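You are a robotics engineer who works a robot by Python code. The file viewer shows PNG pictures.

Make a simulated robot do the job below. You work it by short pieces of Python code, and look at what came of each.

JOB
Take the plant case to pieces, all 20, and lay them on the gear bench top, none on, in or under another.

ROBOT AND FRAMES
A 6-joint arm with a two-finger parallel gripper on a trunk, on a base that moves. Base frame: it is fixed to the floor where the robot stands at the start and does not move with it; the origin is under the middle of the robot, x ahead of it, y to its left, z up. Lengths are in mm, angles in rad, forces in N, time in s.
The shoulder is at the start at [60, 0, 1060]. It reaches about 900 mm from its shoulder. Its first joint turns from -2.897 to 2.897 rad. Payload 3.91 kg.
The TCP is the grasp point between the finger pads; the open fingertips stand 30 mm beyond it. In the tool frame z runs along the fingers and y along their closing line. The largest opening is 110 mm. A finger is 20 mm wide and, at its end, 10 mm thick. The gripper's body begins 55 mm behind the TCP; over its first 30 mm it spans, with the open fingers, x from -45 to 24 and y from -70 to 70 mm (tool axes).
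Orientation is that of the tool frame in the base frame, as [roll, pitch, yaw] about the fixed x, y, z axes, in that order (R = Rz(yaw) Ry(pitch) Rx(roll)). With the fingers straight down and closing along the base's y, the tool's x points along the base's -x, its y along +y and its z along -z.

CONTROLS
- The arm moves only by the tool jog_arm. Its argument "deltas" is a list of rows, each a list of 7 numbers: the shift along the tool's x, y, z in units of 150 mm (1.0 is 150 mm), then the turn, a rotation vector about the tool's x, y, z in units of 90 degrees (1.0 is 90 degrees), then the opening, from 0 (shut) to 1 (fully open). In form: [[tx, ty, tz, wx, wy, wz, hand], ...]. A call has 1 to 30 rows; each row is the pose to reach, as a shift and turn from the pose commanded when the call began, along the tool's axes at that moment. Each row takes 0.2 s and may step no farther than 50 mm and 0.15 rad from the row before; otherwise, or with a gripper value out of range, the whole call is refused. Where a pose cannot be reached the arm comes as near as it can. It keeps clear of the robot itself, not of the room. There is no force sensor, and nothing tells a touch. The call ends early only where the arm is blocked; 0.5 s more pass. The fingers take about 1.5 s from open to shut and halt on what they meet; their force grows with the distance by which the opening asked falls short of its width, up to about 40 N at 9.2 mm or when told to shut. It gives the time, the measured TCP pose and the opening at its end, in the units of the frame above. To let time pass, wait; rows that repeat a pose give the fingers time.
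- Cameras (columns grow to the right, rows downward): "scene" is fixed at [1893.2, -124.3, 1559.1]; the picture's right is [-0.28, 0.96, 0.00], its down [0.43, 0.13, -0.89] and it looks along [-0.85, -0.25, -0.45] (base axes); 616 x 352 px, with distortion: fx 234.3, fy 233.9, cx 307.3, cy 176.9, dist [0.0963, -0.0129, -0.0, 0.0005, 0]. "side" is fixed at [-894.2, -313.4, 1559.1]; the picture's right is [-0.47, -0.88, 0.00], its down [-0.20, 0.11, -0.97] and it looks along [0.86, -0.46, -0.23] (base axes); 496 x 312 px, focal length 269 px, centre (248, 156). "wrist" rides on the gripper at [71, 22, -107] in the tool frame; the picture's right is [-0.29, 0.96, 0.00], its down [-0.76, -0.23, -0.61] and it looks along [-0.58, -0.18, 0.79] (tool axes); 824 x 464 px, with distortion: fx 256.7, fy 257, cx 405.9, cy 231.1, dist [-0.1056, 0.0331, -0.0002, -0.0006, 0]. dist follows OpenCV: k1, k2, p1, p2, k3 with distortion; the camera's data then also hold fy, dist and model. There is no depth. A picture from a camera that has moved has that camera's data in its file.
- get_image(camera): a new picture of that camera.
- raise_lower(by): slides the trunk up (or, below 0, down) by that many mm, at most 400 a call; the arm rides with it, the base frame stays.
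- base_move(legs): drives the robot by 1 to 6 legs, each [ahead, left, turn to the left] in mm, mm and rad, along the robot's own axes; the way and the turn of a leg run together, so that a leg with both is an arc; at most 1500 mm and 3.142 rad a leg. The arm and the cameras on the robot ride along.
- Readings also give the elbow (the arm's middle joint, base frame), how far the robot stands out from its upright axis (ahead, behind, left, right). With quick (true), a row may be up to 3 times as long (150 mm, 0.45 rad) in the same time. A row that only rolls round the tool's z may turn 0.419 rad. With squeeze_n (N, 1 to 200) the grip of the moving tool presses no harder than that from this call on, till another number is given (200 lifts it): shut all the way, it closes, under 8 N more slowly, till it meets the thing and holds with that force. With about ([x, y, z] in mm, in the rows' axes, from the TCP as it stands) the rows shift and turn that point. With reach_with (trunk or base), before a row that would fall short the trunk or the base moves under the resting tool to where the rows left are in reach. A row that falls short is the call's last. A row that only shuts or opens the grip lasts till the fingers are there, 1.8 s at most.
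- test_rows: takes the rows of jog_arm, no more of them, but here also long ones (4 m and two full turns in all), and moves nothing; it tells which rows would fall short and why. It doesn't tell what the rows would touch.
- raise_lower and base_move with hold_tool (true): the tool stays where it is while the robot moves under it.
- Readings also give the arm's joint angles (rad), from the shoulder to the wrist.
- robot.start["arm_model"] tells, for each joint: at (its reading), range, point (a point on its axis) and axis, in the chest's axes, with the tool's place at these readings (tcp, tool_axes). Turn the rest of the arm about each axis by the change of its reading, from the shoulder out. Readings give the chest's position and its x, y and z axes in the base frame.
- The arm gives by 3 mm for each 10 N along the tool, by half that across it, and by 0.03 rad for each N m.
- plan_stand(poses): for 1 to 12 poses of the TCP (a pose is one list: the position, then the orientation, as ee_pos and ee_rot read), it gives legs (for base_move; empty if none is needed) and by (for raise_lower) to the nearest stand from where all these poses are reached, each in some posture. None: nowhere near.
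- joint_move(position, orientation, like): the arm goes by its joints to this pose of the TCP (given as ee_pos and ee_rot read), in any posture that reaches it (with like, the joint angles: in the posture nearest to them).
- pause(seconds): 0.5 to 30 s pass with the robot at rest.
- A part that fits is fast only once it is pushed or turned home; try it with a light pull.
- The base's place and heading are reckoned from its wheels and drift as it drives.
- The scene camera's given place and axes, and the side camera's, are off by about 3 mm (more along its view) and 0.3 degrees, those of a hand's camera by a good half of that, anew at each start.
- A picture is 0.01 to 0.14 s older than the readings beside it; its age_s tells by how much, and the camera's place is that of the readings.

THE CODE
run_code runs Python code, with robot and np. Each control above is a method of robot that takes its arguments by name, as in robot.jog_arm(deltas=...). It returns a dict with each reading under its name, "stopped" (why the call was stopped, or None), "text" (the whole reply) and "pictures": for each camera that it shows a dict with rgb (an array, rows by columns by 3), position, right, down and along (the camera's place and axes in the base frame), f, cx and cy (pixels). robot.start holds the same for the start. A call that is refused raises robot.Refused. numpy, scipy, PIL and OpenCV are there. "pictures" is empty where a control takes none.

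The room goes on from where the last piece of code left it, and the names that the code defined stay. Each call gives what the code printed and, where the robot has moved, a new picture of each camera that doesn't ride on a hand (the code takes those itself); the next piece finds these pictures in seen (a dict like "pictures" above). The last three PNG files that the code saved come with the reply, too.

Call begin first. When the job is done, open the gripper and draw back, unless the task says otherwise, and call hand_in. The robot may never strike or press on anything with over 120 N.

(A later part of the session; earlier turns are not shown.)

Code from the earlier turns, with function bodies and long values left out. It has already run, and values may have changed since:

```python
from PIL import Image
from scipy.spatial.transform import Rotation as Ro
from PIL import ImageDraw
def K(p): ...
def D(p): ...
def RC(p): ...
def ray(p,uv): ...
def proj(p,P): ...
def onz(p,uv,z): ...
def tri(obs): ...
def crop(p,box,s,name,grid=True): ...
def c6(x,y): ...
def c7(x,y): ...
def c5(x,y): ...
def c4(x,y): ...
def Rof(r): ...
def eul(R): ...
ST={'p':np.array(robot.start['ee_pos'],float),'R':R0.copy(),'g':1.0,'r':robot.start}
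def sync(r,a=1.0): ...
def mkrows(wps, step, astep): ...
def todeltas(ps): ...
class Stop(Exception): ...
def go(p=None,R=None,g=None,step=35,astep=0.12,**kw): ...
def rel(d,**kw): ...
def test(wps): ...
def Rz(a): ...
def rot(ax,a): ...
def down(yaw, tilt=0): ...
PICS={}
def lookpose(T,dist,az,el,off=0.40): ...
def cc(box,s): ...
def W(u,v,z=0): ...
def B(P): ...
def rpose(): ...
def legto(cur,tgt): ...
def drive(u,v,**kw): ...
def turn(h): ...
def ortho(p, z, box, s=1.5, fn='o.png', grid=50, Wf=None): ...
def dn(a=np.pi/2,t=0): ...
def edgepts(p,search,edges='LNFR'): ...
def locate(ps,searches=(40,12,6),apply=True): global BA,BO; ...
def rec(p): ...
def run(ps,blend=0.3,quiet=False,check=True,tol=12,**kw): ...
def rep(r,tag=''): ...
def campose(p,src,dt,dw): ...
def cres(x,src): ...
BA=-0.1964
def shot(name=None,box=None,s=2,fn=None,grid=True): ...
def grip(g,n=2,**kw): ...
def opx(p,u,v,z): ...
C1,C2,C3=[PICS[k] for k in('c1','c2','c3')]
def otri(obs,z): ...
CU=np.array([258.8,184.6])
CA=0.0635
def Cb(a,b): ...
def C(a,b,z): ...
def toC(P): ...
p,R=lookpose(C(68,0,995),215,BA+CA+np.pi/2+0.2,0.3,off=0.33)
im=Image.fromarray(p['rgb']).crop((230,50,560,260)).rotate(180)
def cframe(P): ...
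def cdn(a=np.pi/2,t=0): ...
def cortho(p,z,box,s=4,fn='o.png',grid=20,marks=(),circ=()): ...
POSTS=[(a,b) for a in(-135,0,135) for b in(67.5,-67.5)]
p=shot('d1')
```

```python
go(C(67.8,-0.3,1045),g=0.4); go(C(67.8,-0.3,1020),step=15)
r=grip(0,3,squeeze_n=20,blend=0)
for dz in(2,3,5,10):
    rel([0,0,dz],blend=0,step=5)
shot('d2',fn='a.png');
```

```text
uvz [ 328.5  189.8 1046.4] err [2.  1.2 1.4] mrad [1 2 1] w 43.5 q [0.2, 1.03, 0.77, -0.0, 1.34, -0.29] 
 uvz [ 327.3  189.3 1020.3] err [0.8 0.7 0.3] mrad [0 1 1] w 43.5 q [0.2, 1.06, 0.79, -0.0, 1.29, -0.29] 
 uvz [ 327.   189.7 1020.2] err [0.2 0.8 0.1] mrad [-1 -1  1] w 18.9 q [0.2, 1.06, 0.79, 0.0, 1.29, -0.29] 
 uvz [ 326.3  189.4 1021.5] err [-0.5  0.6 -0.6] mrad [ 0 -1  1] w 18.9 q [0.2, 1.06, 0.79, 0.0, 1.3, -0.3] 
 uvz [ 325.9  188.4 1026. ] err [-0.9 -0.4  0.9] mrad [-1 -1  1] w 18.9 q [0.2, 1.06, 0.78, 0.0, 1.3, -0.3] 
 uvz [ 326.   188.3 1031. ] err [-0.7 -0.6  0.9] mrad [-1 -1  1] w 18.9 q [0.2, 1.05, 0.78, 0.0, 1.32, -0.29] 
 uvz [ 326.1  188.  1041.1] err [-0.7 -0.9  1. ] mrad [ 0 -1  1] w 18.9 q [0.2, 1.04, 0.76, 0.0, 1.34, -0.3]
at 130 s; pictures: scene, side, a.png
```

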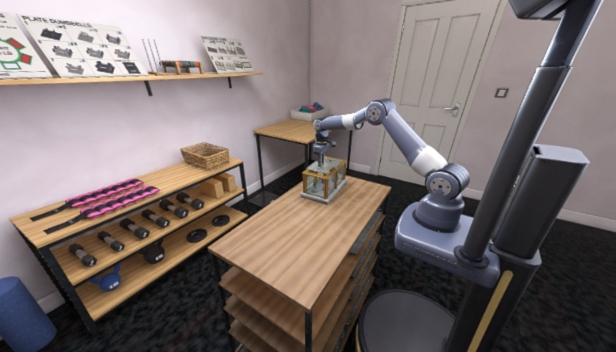

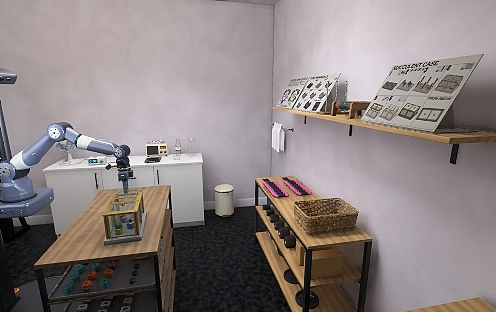

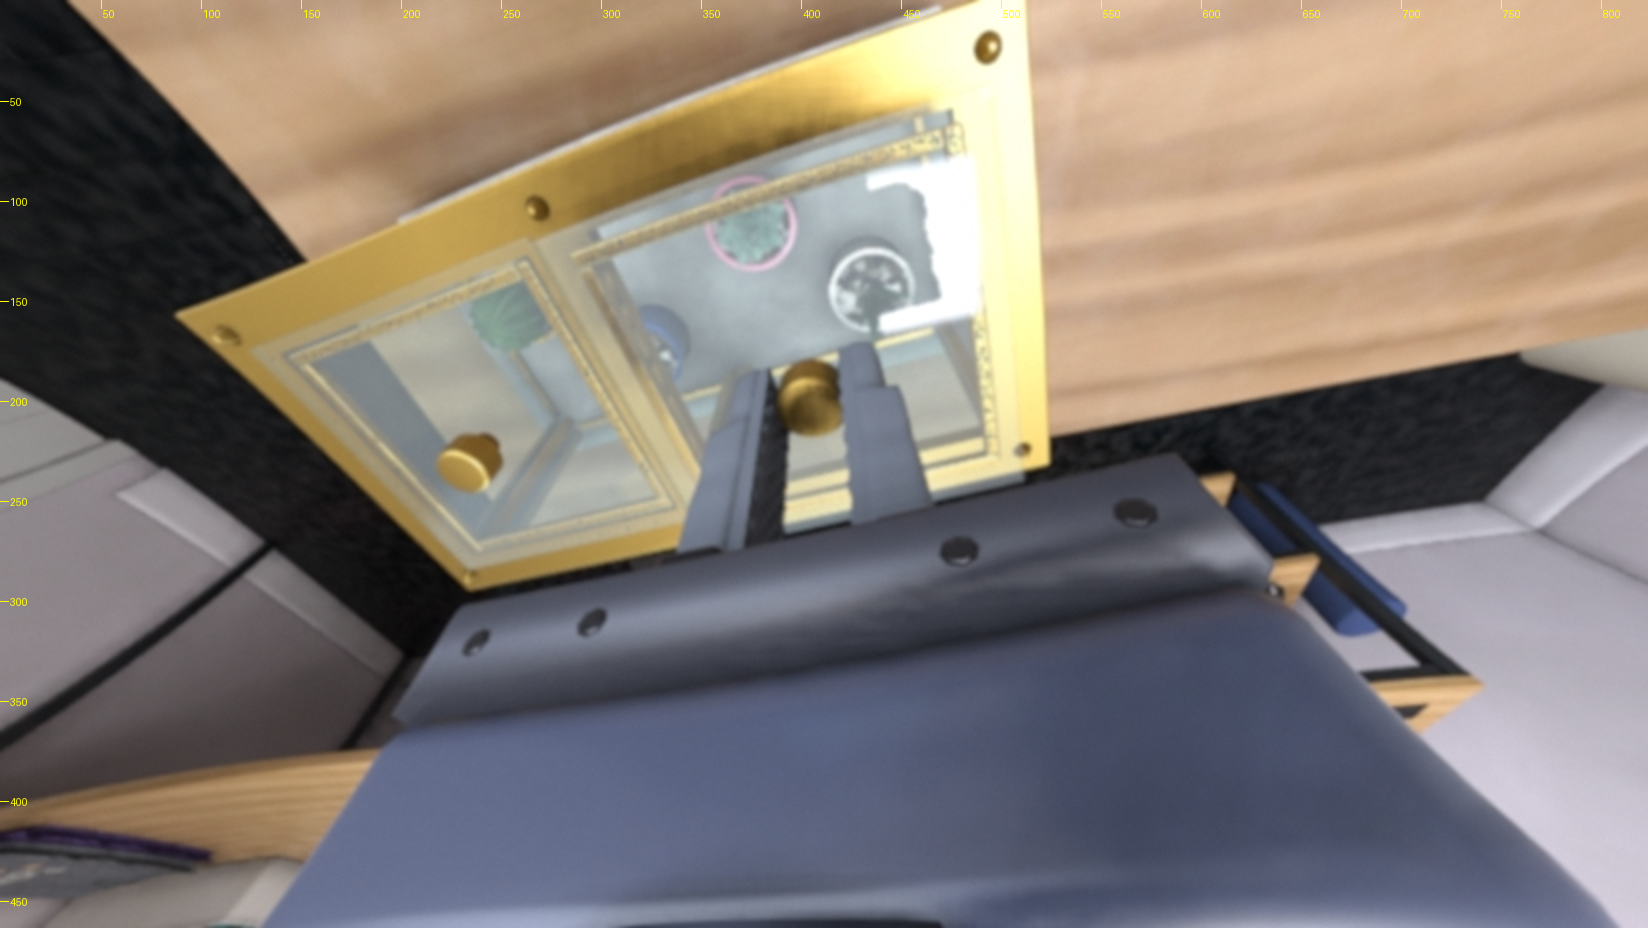

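```python
def touchdown(zmin,dz=1.2,thr=2.2):
    log=[];prev=None
    while ST['p'][2]-dz>=zmin:
        r=rel([0,0,-dz],blend=0,quiet=True,check=False); e=r['ee_pos'][2]-ST['p'][2]; log.append((round(ST['p'][2],1),round(e,1)))
        if e>thr and prev is not None and prev>thr-1.4:
            print('touch',[(float(a),float(b)) for a,b in log]); rel([0,0,max(0,e-1.0)],blend=0,quiet=True,check=False); return True
        prev=e
    print('NO touch',[(float(a),float(b)) for a,b in log]); return False
rel([0,0,40])
go(W(600,300,1080),dn(np.pi/2)); go(W(890,292,960)); go(W(890,292,880),step=25); go(W(890,292,868),step=10)
ok=touchdown(852)
shot('d3',fn='a.png');
```

```text
uvz [ 326.   189.  1079.8] err [-0.8  0.1 -0.3] mrad [ 0 -1  1] w 18.9 q [0.2, 1.0, 0.72, 0.0, 1.42, -0.3] 
 uvz [ 599.6  300.9 1080.3] err [-0.4  0.9  0.3] mrad [-5 -1 -1] w 18.9 q [-0.3, 0.69, 1.28, -0.0, 1.16, 0.26] 
 uvz [890.3 290.6 960.1] err [ 0.3 -1.4  0.1] mrad [-3  2  0] w 18.9 q [-0.74, 1.26, 0.58, -0.0, 1.3, 0.7] 
 uvz [892.  291.4 880.6] err [ 2.  -0.6  0.6] mrad [-2 -1  0] w 18.9 q [-0.74, 1.4, 0.56, -0.0, 1.18, 0.7] 
 uvz [888.8 290.6 867.4] err [-1.2 -1.4 -0.6] mrad [-2  2  0] w 18.9 q [-0.73, 1.41, 0.55, -0.0, 1.17, 0.7] 
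touch [(866.6, 0.5), (865.4, 0.1), (864.2, -1.1), (863.0, -0.3), (861.8, 0.9), (860.6, 2.1), (859.4, 3.3)]
at 142 s; pictures: scene, side, a.png
```

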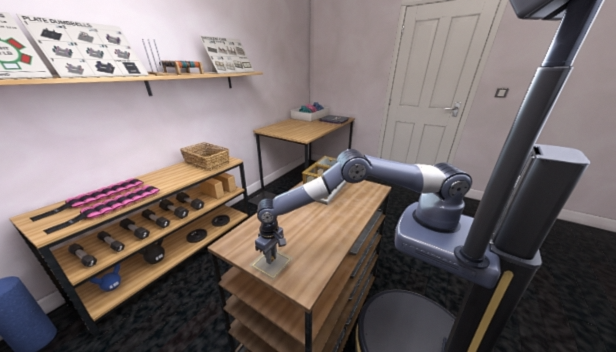

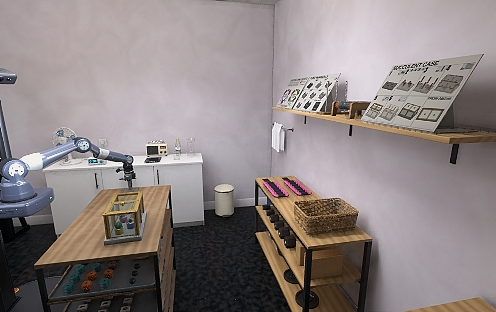

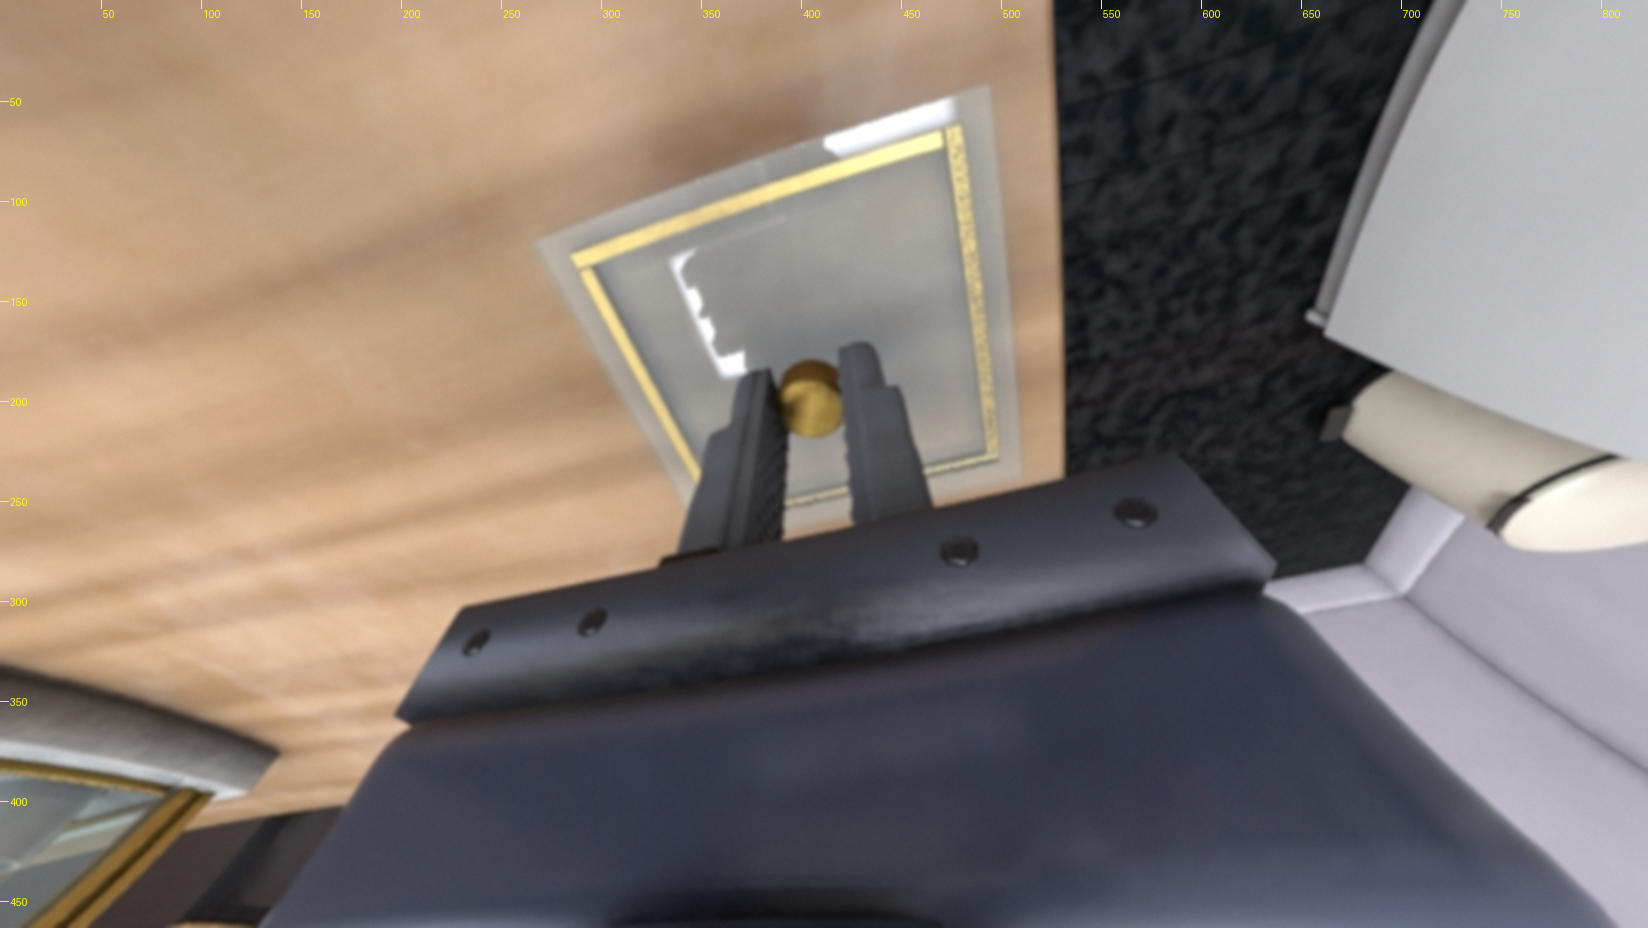

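```python
grip(0.4,2); rel([0,0,60],step=25); go(W(600,350,1090)); go(C(-67.5,0,1065),cdn()); p=shot('d4')
cortho(p,983,(-160,160,-90,90),5,'a.png',marks=POSTS)
cortho(p,1005,(-110,-30,-40,40),8,'b.png',circ=[(-67.5,0,9.5)]);
```

```text
uvz [889.2 290.5 862.2] err [-0.5 -1.1  0.5] mrad [-1  1  0] w 44.1 q [-0.73, 1.43, 0.54, -0.0, 1.17, 0.7] 
 uvz [889.  290.4 923.2] err [-0.5 -0.9  1.4] mrad [-1  1  0] w 44.1 q [-0.73, 1.32, 0.58, -0.0, 1.24, 0.7] 
 uvz [ 600.6  350.  1088.8] err [ 0.6 -0.  -1.2] mrad [-1 -4  0] w 44.1 q [-0.32, 0.57, 1.45, 0.0, 1.11, 0.29] 
 uvz [ 191.3  179.4 1064.4] err [-0.1 -0.9 -0.6] mrad [1 1 0] w 44.1 q [0.39, 1.23, 0.33, -0.0, 1.58, -0.48]
at 150 s; pictures: scene, side, a.png, b.png
```

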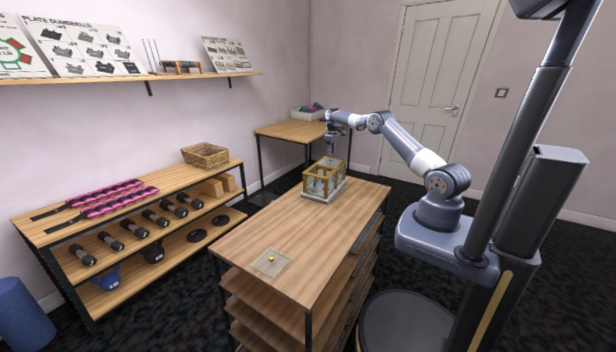

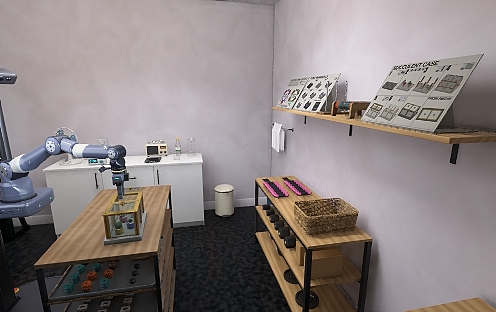

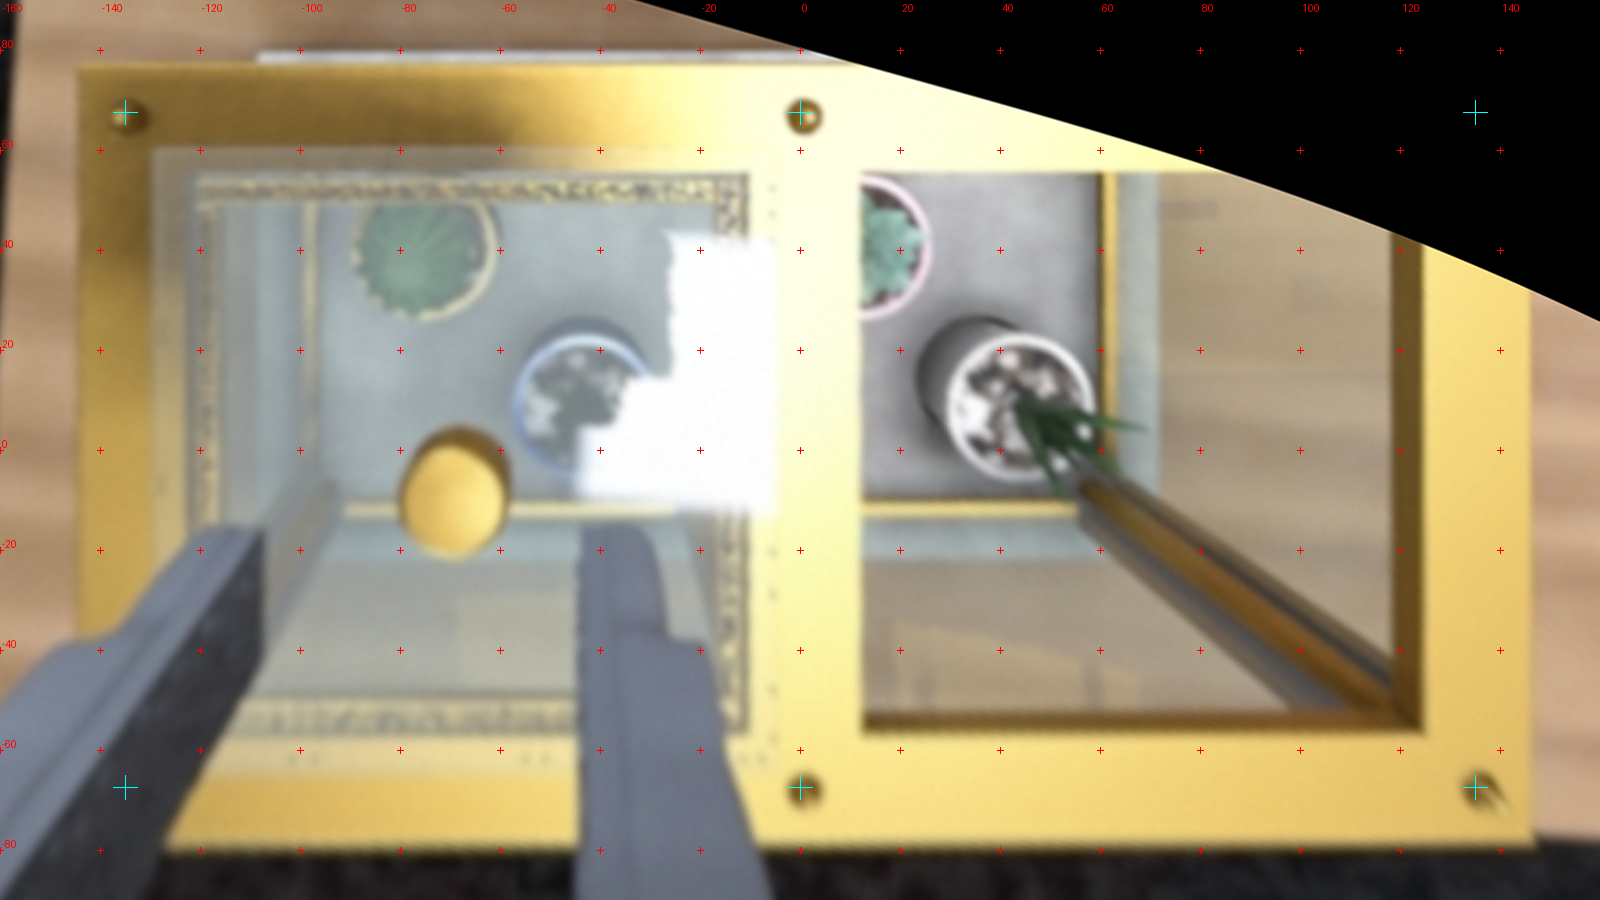

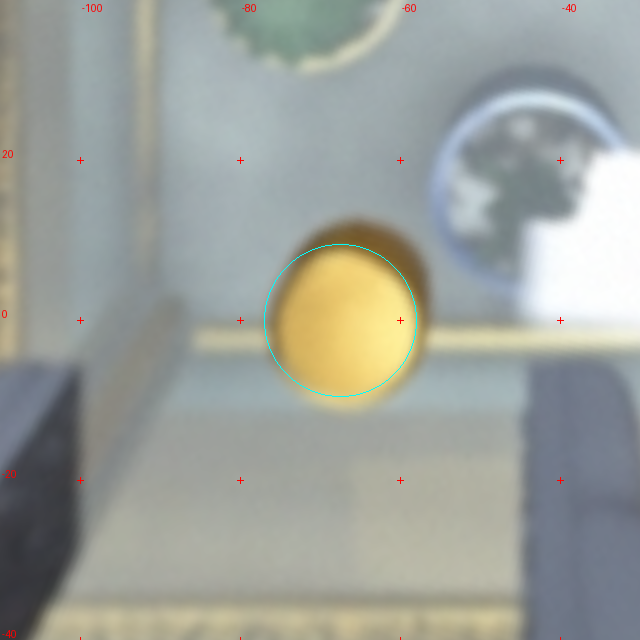

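```python
CU=Cb(0.8,-0.6)
go(C(-67.5,0,1040)); go(C(-67.5,0,1020),step=15)
r=grip(0,3,squeeze_n=20,blend=0)
rel([0,0,5],blend=0,step=3); rel([0,0,15],blend=0,step=5); rel([0,0,25],step=15)
go(W(300,260,1085)); go(W(560,380,1085),dn(np.pi/2))
shot('d5',fn='a.png');
```

```text
uvz [ 191.4  179.5 1039.5] err [-0.8 -0.3 -0.5] mrad [-1  0  0] w 44.1 q [0.39, 1.24, 0.38, -0.0, 1.52, -0.48] 
 uvz [ 193.1  180.5 1018.8] err [ 0.8  0.7 -1.2] mrad [1 0 0] w 44.1 q [0.39, 1.25, 0.41, -0.0, 1.48, -0.48] 
 uvz [ 192.1  181.4 1019.8] err [-0.4  1.4  0.2] mrad [ 4 -1 -1] w 18.7 q [0.39, 1.26, 0.4, -0.0, 1.48, -0.48] 
 uvz [ 192.   179.8 1023.8] err [-0.5 -0.2 -0.8] mrad [ 4 -1 -1] w 18.7 q [0.39, 1.25, 0.39, -0.0, 1.5, -0.48] 
 uvz [ 192.4  179.6 1040.5] err [-0.1 -0.4  0.9] mrad [ 4 -1 -1] w 18.7 q [0.39, 1.24, 0.37, -0.0, 1.53, -0.48] 
 uvz [ 191.2  180.2 1065.7] err [-1.3  0.2  1.1] mrad [ 4 -1 -1] w 18.7 q [0.39, 1.23, 0.32, -0.0, 1.59, -0.48] 
 uvz [ 300.3  262.2 1084.1] err [ 0.3  2.2 -0.9] mrad [ 3 -1 -1] w 18.7 q [0.27, 0.81, 1.06, -0.0, 1.28, -0.36] 
 uvz [ 560.7  380.2 1084.2] err [ 0.7  0.2 -0.8] mrad [1 2 7] w 18.7 q [-0.26, 0.49, 1.59, -0.0, 1.06, 0.22]
at 161 s; pictures: scene, side, a.png
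```

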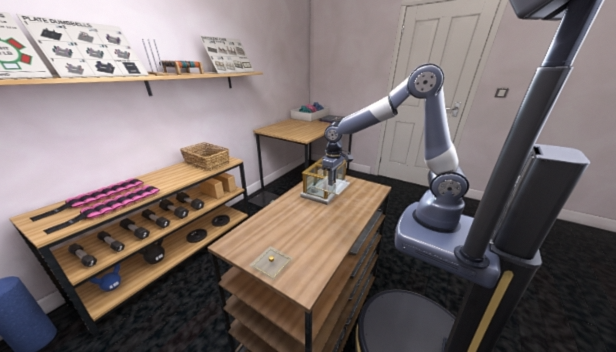

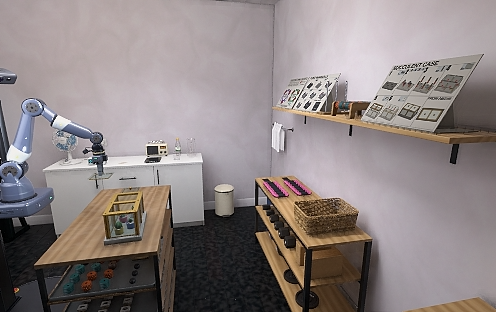

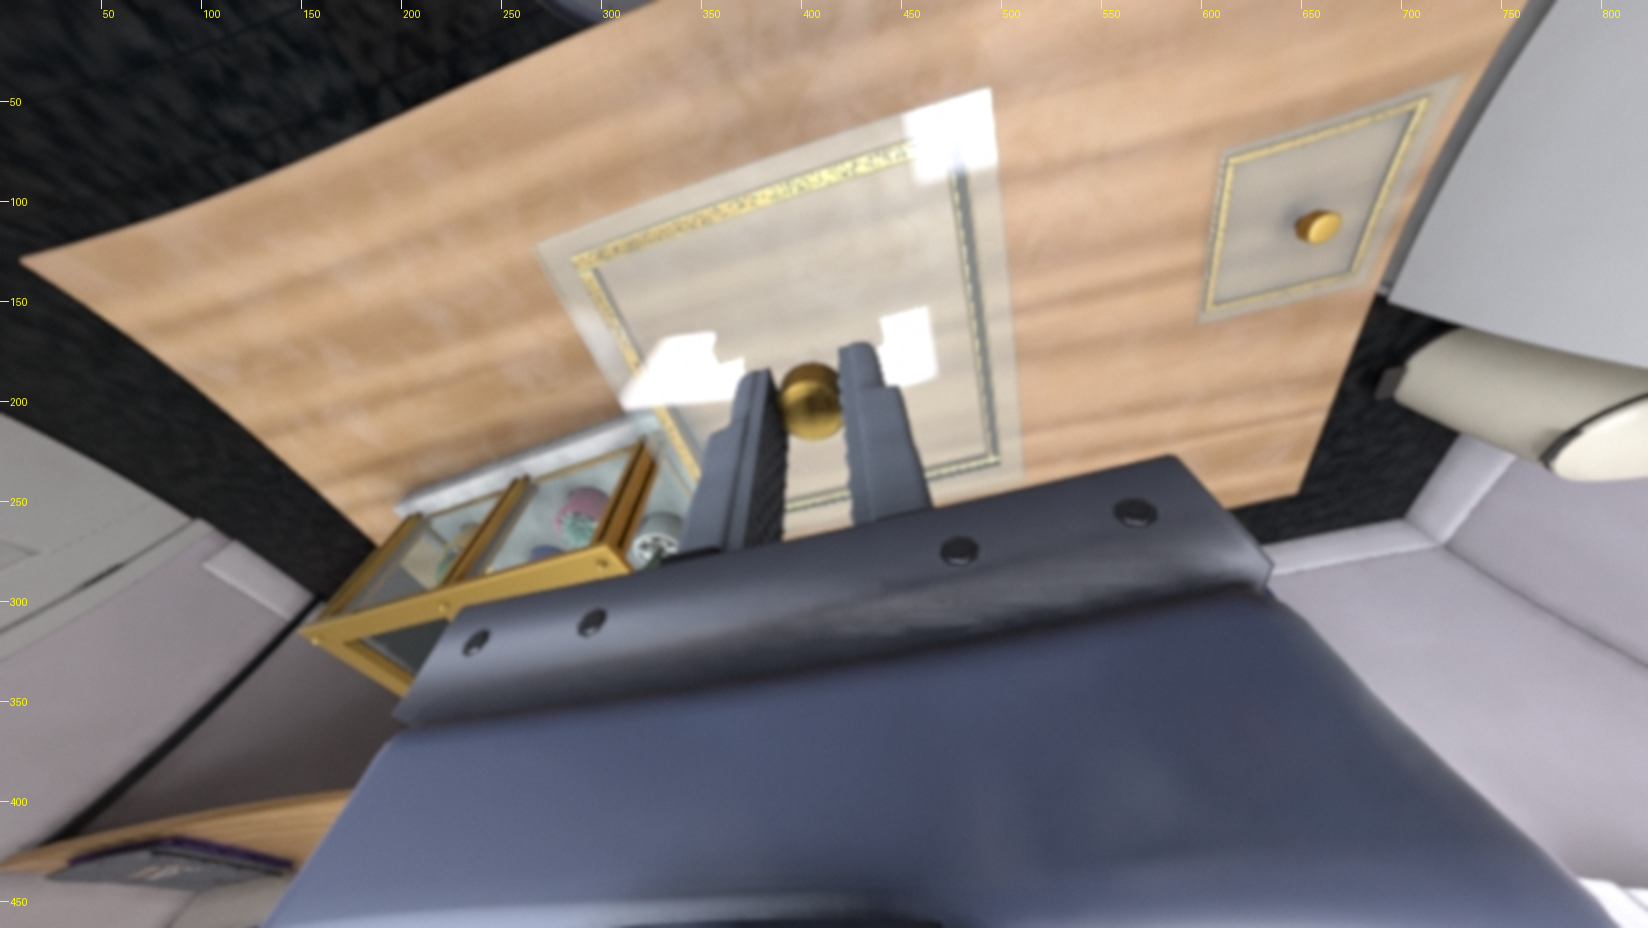

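```python
go(W(500,420,1150))
drive(770,848); locate(shot(),(30,12,6))
go(W(890,140,980),dn(np.pi/2)); go(W(890,140,880),step=25); go(W(890,140,867),step=10)
if touchdown(855):
    grip(0.4,2); rel([0,0,60],step=25); go(W(780,420,1150))
shot('d6',fn='a.png');
```

```text
uvz [ 500.8  420.7 1149.4] err [ 0.8  0.7 -0.6] mrad [-4 -2 -5] w 18.7 q [-0.12, 0.27, 1.66, 0.0, 1.2, 0.09] 
base [1330.6, 227.9, -1.796] uv [769.1 852.4] None
locate: shift [1.3 1.1 0. ] dang 0.0018 {'L': (74, 0.0, 0.2), 'N': (31, 0.2, 0.8), 'F': (19, -0.1, 0.2)} robot uv [768.4 850.8] hd -0.031
 uvz [891.2 140.  979.6] err [ 1.2  0.  -0.4] mrad [-1 -2 -3] w 18.7 q [-0.22, 1.26, 0.52, 0.0, 1.36, 0.19] 
 uvz [889.9 138.5 880.8] err [-0.1 -1.5  0.8] mrad [-1 -1 -2] w 18.7 q [-0.22, 1.42, 0.5, 0.0, 1.22, 0.19] 
 uvz [889.1 139.5 866.2] err [-0.9 -0.5 -0.8] mrad [ 0 -1 -2] w 18.7 q [-0.22, 1.44, 0.49, 0.0, 1.2, 0.19] 
touch [(865.6, -0.6), (864.4, 0.3), (863.2, 0.2), (862.0, 1.4), (860.8, 2.2)]
 uvz [889.5 140.1 861.8] err [-0.3  0.3 -0.2] mrad [ 2 -1 -1] w 44.0 q [-0.22, 1.45, 0.48, 0.0, 1.2, 0.19] 
 uvz [889.5 140.5 922.5] err [-0.2  0.6  0.6] mrad [ 1  0 -1] w 44.0 q [-0.22, 1.34, 0.52, 0.0, 1.27, 0.19] 
 uvz [ 778.4  421.8 1149.8] err [-1.6  1.8 -0.2] mrad [-1  0 -1] w 44.0 q [-0.06, 0.26, 1.68, 0.0, 1.2, 0.03]
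at 176 s; pictures: scene, side, a.png
```

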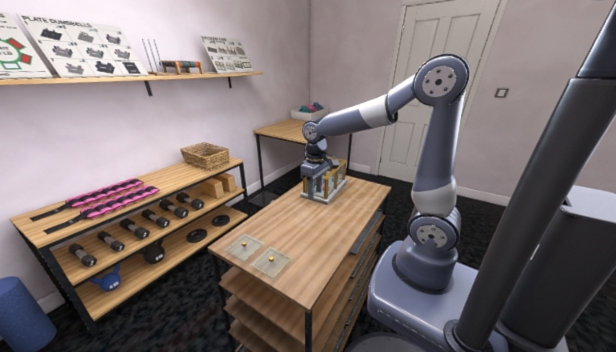

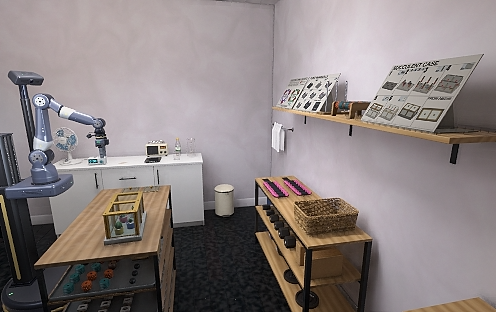

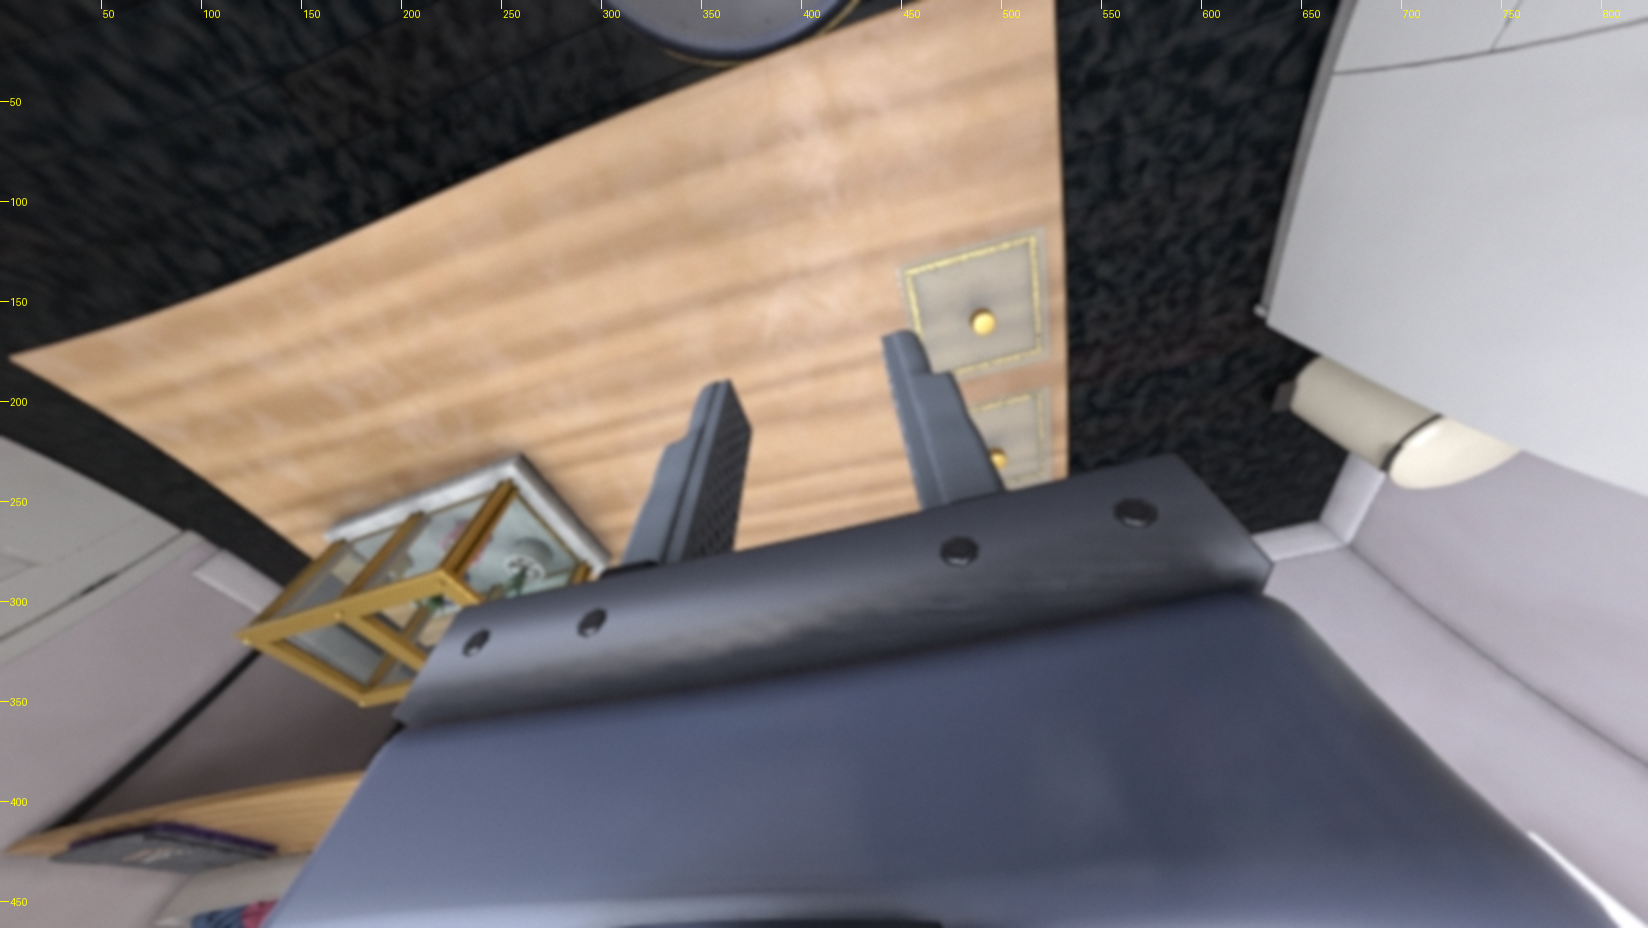

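```python
drive(440,848); locate(shot(),(30,12,6))
go(C(0,0,1070),cdn(),g=1.0); p=shot('e1')
cortho(p,983,(-160,160,-90,90),5,'a.png',marks=POSTS)
go(W(330,350,1100))
pp,R=lookpose(C(60,60,965),205,BA+CA+np.pi/2-0.5,0.15,off=0.45); print(B(pp))
go(pp+[0,0,60],R); go(pp,R)
p=shot('e2'); im=Image.fromarray(p['rgb']).crop((200,0,600,260)).rotate(180); im.resize((im.width*4,im.height*4),Image.BICUBIC).save('b.png')
```

```text
base [1007.3, 290.2, -1.794] uv [439.2 849.5] None
locate: shift [-0.5  1.4  0. ] dang 0.0013 {'L': (42, 0.1, 0.1), 'N': (30, -0.6, 0.4), 'F': (18, 1.4, 0.2), 'R': (5, -1.6, 0.1)} robot uv [440.1 848.2] hd -0.030
 uvz [ 259.6  184.9 1069.6] err [-0.1  0.9 -0.4] mrad [ 1 -4 -3] w 110.2 q [0.26, 1.04, 0.67, 0.0, 1.43, -0.35] 
 uvz [ 329.5  350.  1099.7] err [-0.5 -0.  -0.3] mrad [-4  1 -3] w 110.2 q [0.22, 0.53, 1.48, 0.0, 1.13, -0.31] 
[[347.1 315.1 993.8]]
 uvz [ 346.5  314.9 1054.4] err [-0.6 -0.2  0.6] mrad [0 1 1] w 110.2 q [0.04, 0.55, 2.03, -2.44, 0.48, 2.71] 
!! uvz [ 349.4  313.9 1005.2] err [ 2.3 -1.1 11.4] mrad [-46 -26  -3] w 110.1 q [0.04, 0.73, 2.03, -2.66, 0.65, 2.99] 
time_s: 185.5
ee_pos: [815.8, -216.7, 1005.2]
ee_rot: [3.061, 1.0, 0.871]
width: 110.1
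joint angles: [0.042, 0.728, 0.0, 2.033, -2.656, 0.654, 2.986]
elbow: [937.0, 17.0, 1436.9]
joints allow a turn about the tool's z of: [0.0, -5.934]
trunk travel left (down, up): [-585.0, 5.0]
robot x, y, heading: [1007.3, 290.2, -1.794]
stands out: [590.0, 296.0, 296.0, 296.0]
chest position: [1008.8, 288.4, 1145.2]
chest axes: [[-0.2198, -0.9756, 0.0008], [0.9756, -0.2198, -0.0002], [0.0004, 0.0007, 1.0]]
Traceback (most recent call last):
  File "code31", line 7, in <module>
    go(pp+[0,0,60],R); go(pp,R)
                       ~~^^^^^^
  File "code6", line 39, in go
    return run(mkrows([(p,R,g)],step,astep),**kw)
  File "code20", line 16, in run
    rep(r,'!!'); print(r['text']); sync(r); raise Stop(r['stopped'])
                                            ^^^^^^^^^^^^^^^^^^^^^^^^
Stop: None
at 185 s; pictures: scene, side, a.png
```

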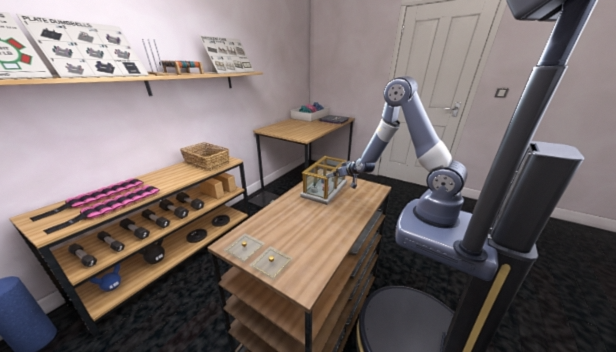

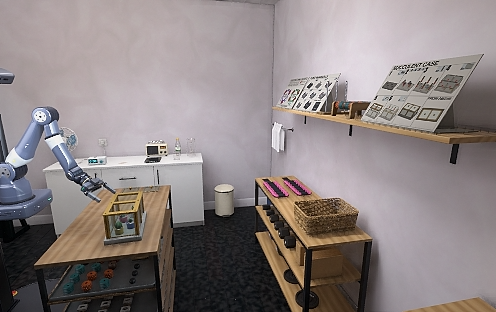

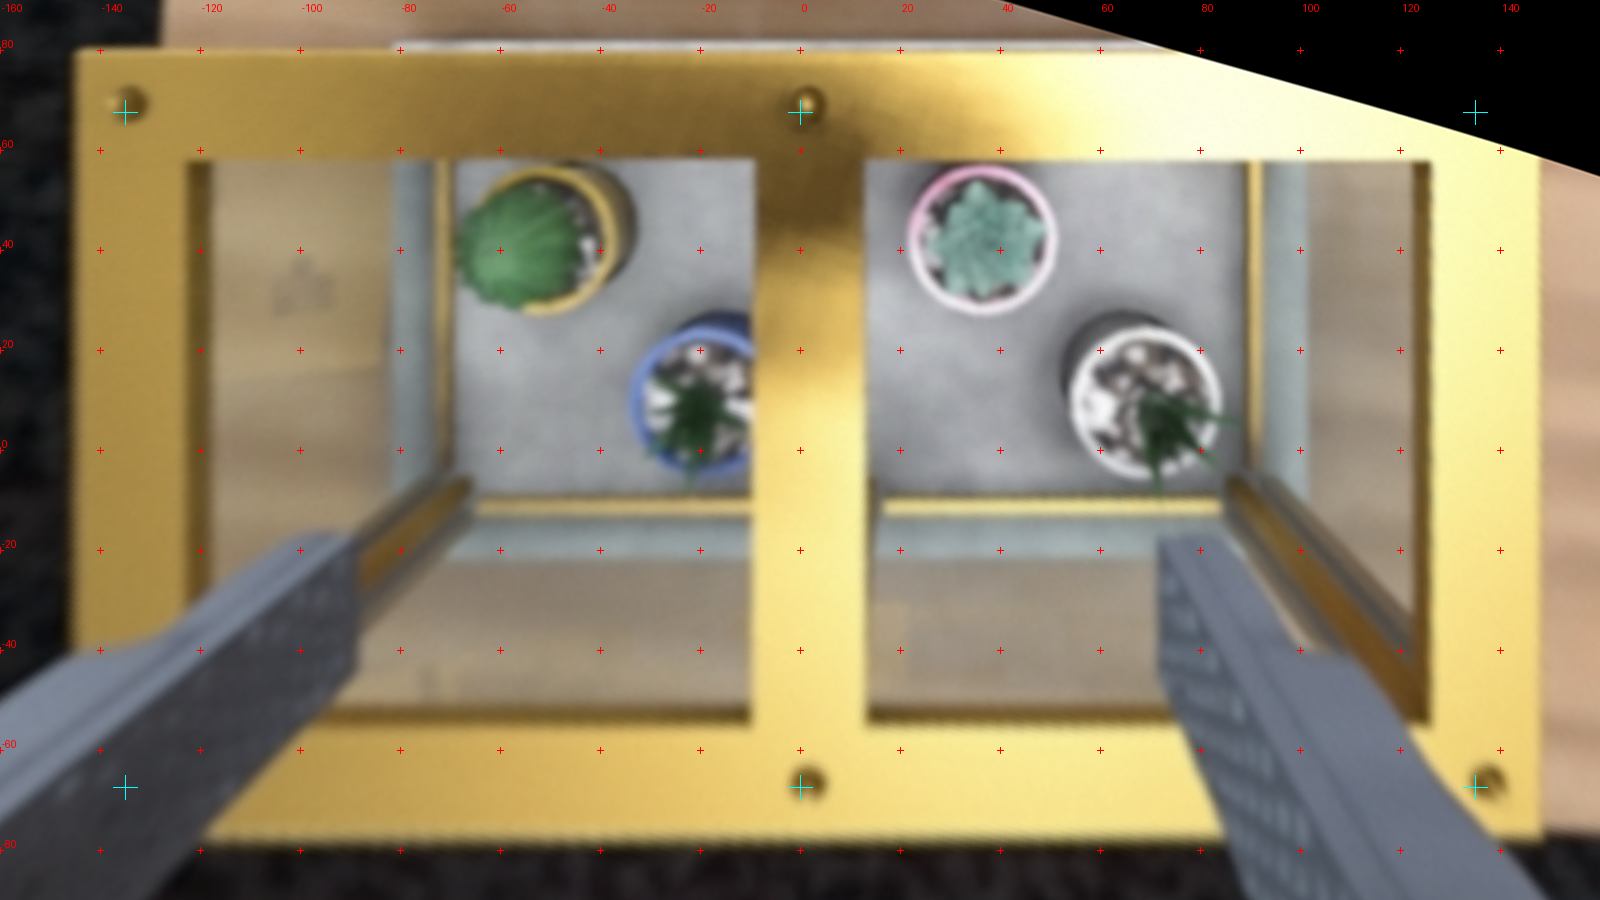

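```python
p=shot('e2'); im=Image.fromarray(p['rgb']).crop((200,0,600,260)).rotate(180); im.resize((im.width*4,im.height*4),Image.BICUBIC).save('b.png')
AM=robot.start['arm_model']; JI=[0,1,3,4,5,6]
QA=np.array(AM['at'])[JI];PT=np.array(AM['point'])[JI];AX=np.array(AM['axis'])[JI];AX/=np.linalg.norm(AX,axis=1)[:,None];RG=np.array(AM['range'])[JI]
TCP0=np.array(AM['tcp']);TR0=Ro.from_matrix(np.array(AM['tool_axes']).T).as_matrix()
def chest(r=None):
    r=r or ST['r']; return np.array(r['chest position']),Ro.from_matrix(np.array(r['chest axes']).T).as_matrix()
def rod(a,t):
    Kx=np.array([[0,-a[2],a[1]],[a[2],0,-a[0]],[-a[1],a[0],0]]); return np.eye(3)+np.sin(t)*Kx+(1-np.cos(t))*Kx@Kx
def fk(q,ch):
    t,R=ch[0].copy(),ch[1].copy();ps=[];ax=[]
    for i in range(6):
        ps.append(t+R@PT[i]);ax.append(R@AX[i]);Ri=rod(AX[i],q[i]-QA[i]); t=t+R@(PT[i]-Ri@PT[i]);R=R@Ri
    return t+R@TCP0,R@TR0,np.array(ps),np.array(ax)
def ik(p,R,q,ch,it=30):
    q=q.copy()
    for _ in range(it):
        P,Rr,ps,ax=fk(q,ch); e=np.r_[(p-P)/300,Ro.from_matrix(R@Rr.T).as_rotvec()]
        if np.linalg.norm(e)<1e-4: break
        J=np.r_[np.cross(ax,P-ps).T/300,ax.T]
        d=np.linalg.solve(J.T@J+1e-5*np.eye(6),J.T@e); q+=d*min(1,0.3/np.abs(d).max())
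    return q,np.linalg.norm(e)
def qnow(): return np.array(ST['r']['joint angles'])[JI]
def sim(ps,q=None,ch=None):
    q=qnow() if q is None else q; ch=ch or chest(); Q=[q];E=[]
    for x in ps:
        q,e=ik(x[0],x[1],q,ch);Q.append(q);E.append(e)
    Q=np.array(Q)
    return dict(Q=Q,err=max(E),marg=np.minimum(Q[1:]-RG[:,0],RG[:,1]-Q[1:]).min(0),q5=np.abs(Q[:,4]).min(),jump=np.abs(np.diff(Q,axis=0)).max())
def simw(wps,q=None,ch=None,start=None,show=True):
    sv=(ST['p'],ST['R'])
    if start: ST['p'],ST['R']=start
    ps=mkrows([(p,R,0) for p,R in wps],35,0.12); ST['p'],ST['R']=sv
    s=sim(ps,q,ch)
    if show: print('sim err %.3f'%s['err'],'marg',np.round(s['marg'],2).tolist(),'min|q5| %.2f jump %.2f'%(s['q5'],s['jump']),'end',np.round(s['Q'][-1],2).tolist())
    return s
P,Rr,ps,ax=fk(qnow(),chest()); print(P,ST['r']['ee_pos'],ps[2],1000*Ro.from_matrix(Rr@Rof(ST['r']).T).as_rotvec())
simw([(ST['p']+[0,0,60],ST['R']),(W(330,350,1100),cdn())]);
```

```text
[ 814.5 -218.  1004.3] [815.8, -216.7, 1005.2] [ 938.5   17.9 1437.3] [-2.   1.6 -2.7]
sim err 0.000 marg [2.64, 1.43, 0.61, 0.27, 0.87, 0.1] min|q5| 0.14 jump 1.21 end [0.22, 0.53, 1.48, 0.0, 1.13, -0.31]
at 185 s; pictures: b.png
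```

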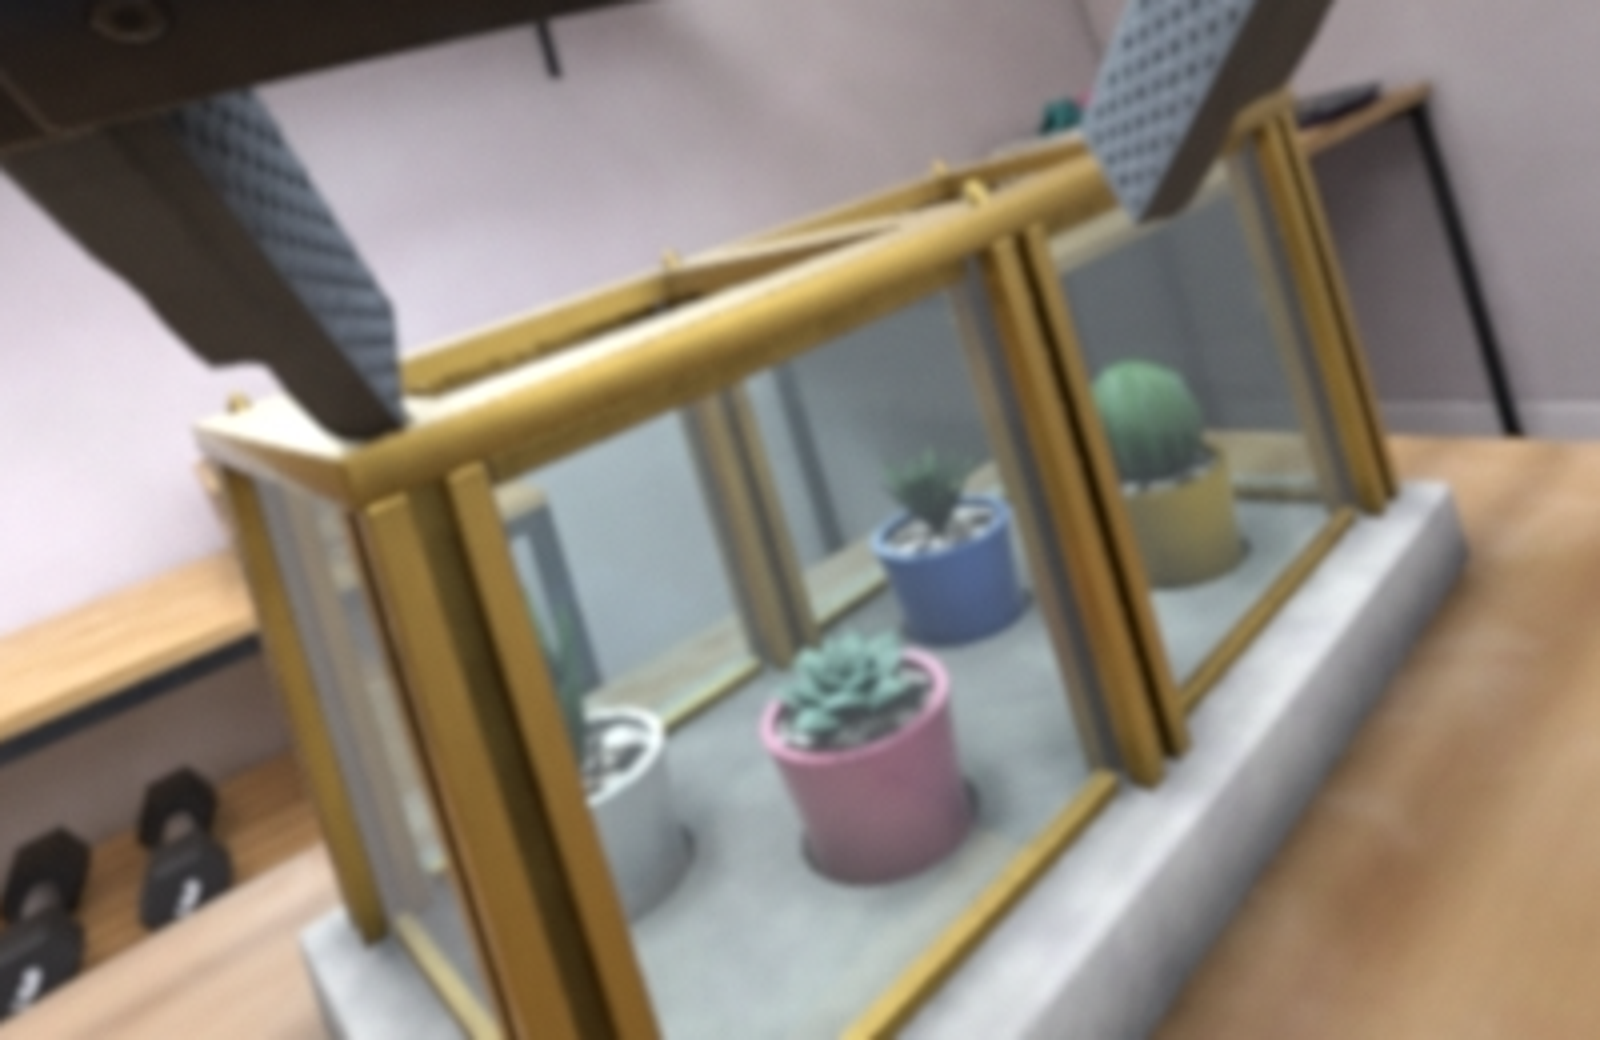

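```python
az=np.pi/2-0.5
wp=[(ST['p']+[0,0,50],ST['R']),(W(300,340,1070),cdn(az-0.2,-0.6)),(W(300,320,1080),cdn(az,0)),(C(0,0,1070),cdn())]
s=simw(wp)
if s['q5']>0.2 and s['marg'].min()>0.03:
    for p,R in wp: go(p,R)
    p=shot('e3'); cortho(p,983,(-160,160,-90,90),5,'a.png',marks=POSTS)
```

```text
sim err 0.000 marg [2.6, 1.01, 0.61, 0.26, 0.58, 0.08] min|q5| 0.28 jump 0.64 end [0.26, 1.05, 0.66, 0.0, 1.43, -0.35]
!! uvz [ 348.3  312.4 1043.4] err [ -1.1  -1.5 -11.8] mrad [47 26  4] w 110.2 q [0.04, 0.59, 2.02, -2.48, 0.5, 2.76] 
time_s: 186.4
ee_pos: [814.4, -218.0, 1043.4]
ee_rot: [3.142, 0.97, 0.943]
width: 110.2
joint angles: [0.037, 0.586, 0.0, 2.025, -2.477, 0.503, 2.756]
elbow: [950.5, 60.9, 1466.5]
joints allow a turn about the tool's z of: [0.175, -5.76]
trunk travel left (down, up): [-585.0, 5.0]
robot x, y, heading: [1007.3, 290.1, -1.794]
stands out: [590.0, 296.0, 296.0, 296.0]
chest position: [1009.7, 288.2, 1144.8]
chest axes: [[-0.2196, -0.9756, -0.0007], [0.9756, -0.2196, -0.0004], [0.0002, -0.0008, 1.0]]
Traceback (most recent call last):
  File "code33", line 6, in <module>
    for p,R in wp: go(p,R)
                   ~~^^^^^
  File "code6", line 39, in go
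    return run(mkrows([(p,R,g)],step,astep),**kw)
  File "code20", line 16, in run
    rep(r,'!!'); print(r['text']); sync(r); raise Stop(r['stopped'])
                                            ^^^^^^^^^^^^^^^^^^^^^^^^
Stop: None
at 186 s; pictures: scene, side
```

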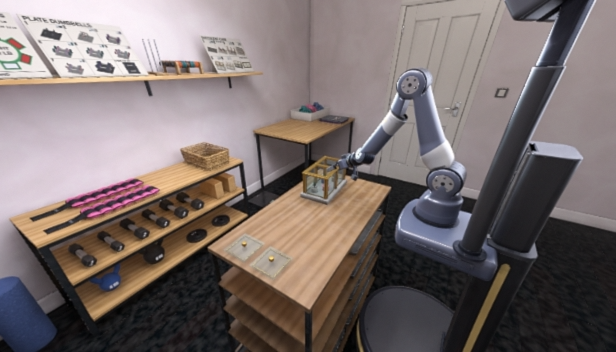

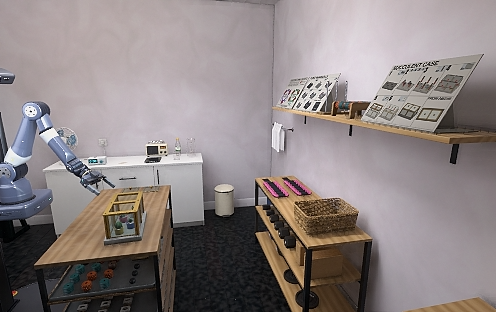

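```python
wp=wp[1:]
s=simw(wp)
if s['q5']>0.2 and s['marg'].min()>0.03:
    for p,R in wp: go(p,R)
    go(C(0,0,1045),cdn(),g=0.45)
    p=shot('e3'); cortho(p,983,(-160,160,-90,90),5,'a.png',marks=POSTS)
```

```text
sim err 0.000 marg [2.6, 1.01, 0.63, 0.64, 0.58, 0.49] min|q5| 0.28 jump 0.60 end [0.26, 1.05, 0.66, 0.0, 1.43, -0.36]
 uvz [ 301.8  342.1 1071. ] err [1.8 2.1 1. ] mrad [0 2 0] w 110.2 q [0.17, 0.44, 1.86, -0.73, 0.37, 1.06] 
 uvz [ 300.7  319.3 1079.8] err [ 0.7 -0.7 -0.2] mrad [ 1 -3  3] w 110.2 q [0.26, 0.64, 1.36, 0.0, 1.14, 0.14] 
 uvz [ 260.2  183.  1069.7] err [ 0.5 -1.1 -0.3] mrad [1 4 6] w 110.2 q [0.26, 1.05, 0.66, -0.0, 1.43, -0.36] 
 uvz [ 258.5  183.4 1045.4] err [-1.2 -0.7  0.4] mrad [ 1 -2 -2] w 84.1 q [0.26, 1.07, 0.7, 0.0, 1.37, -0.35]
at 192 s; pictures: scene, side, a.png
```

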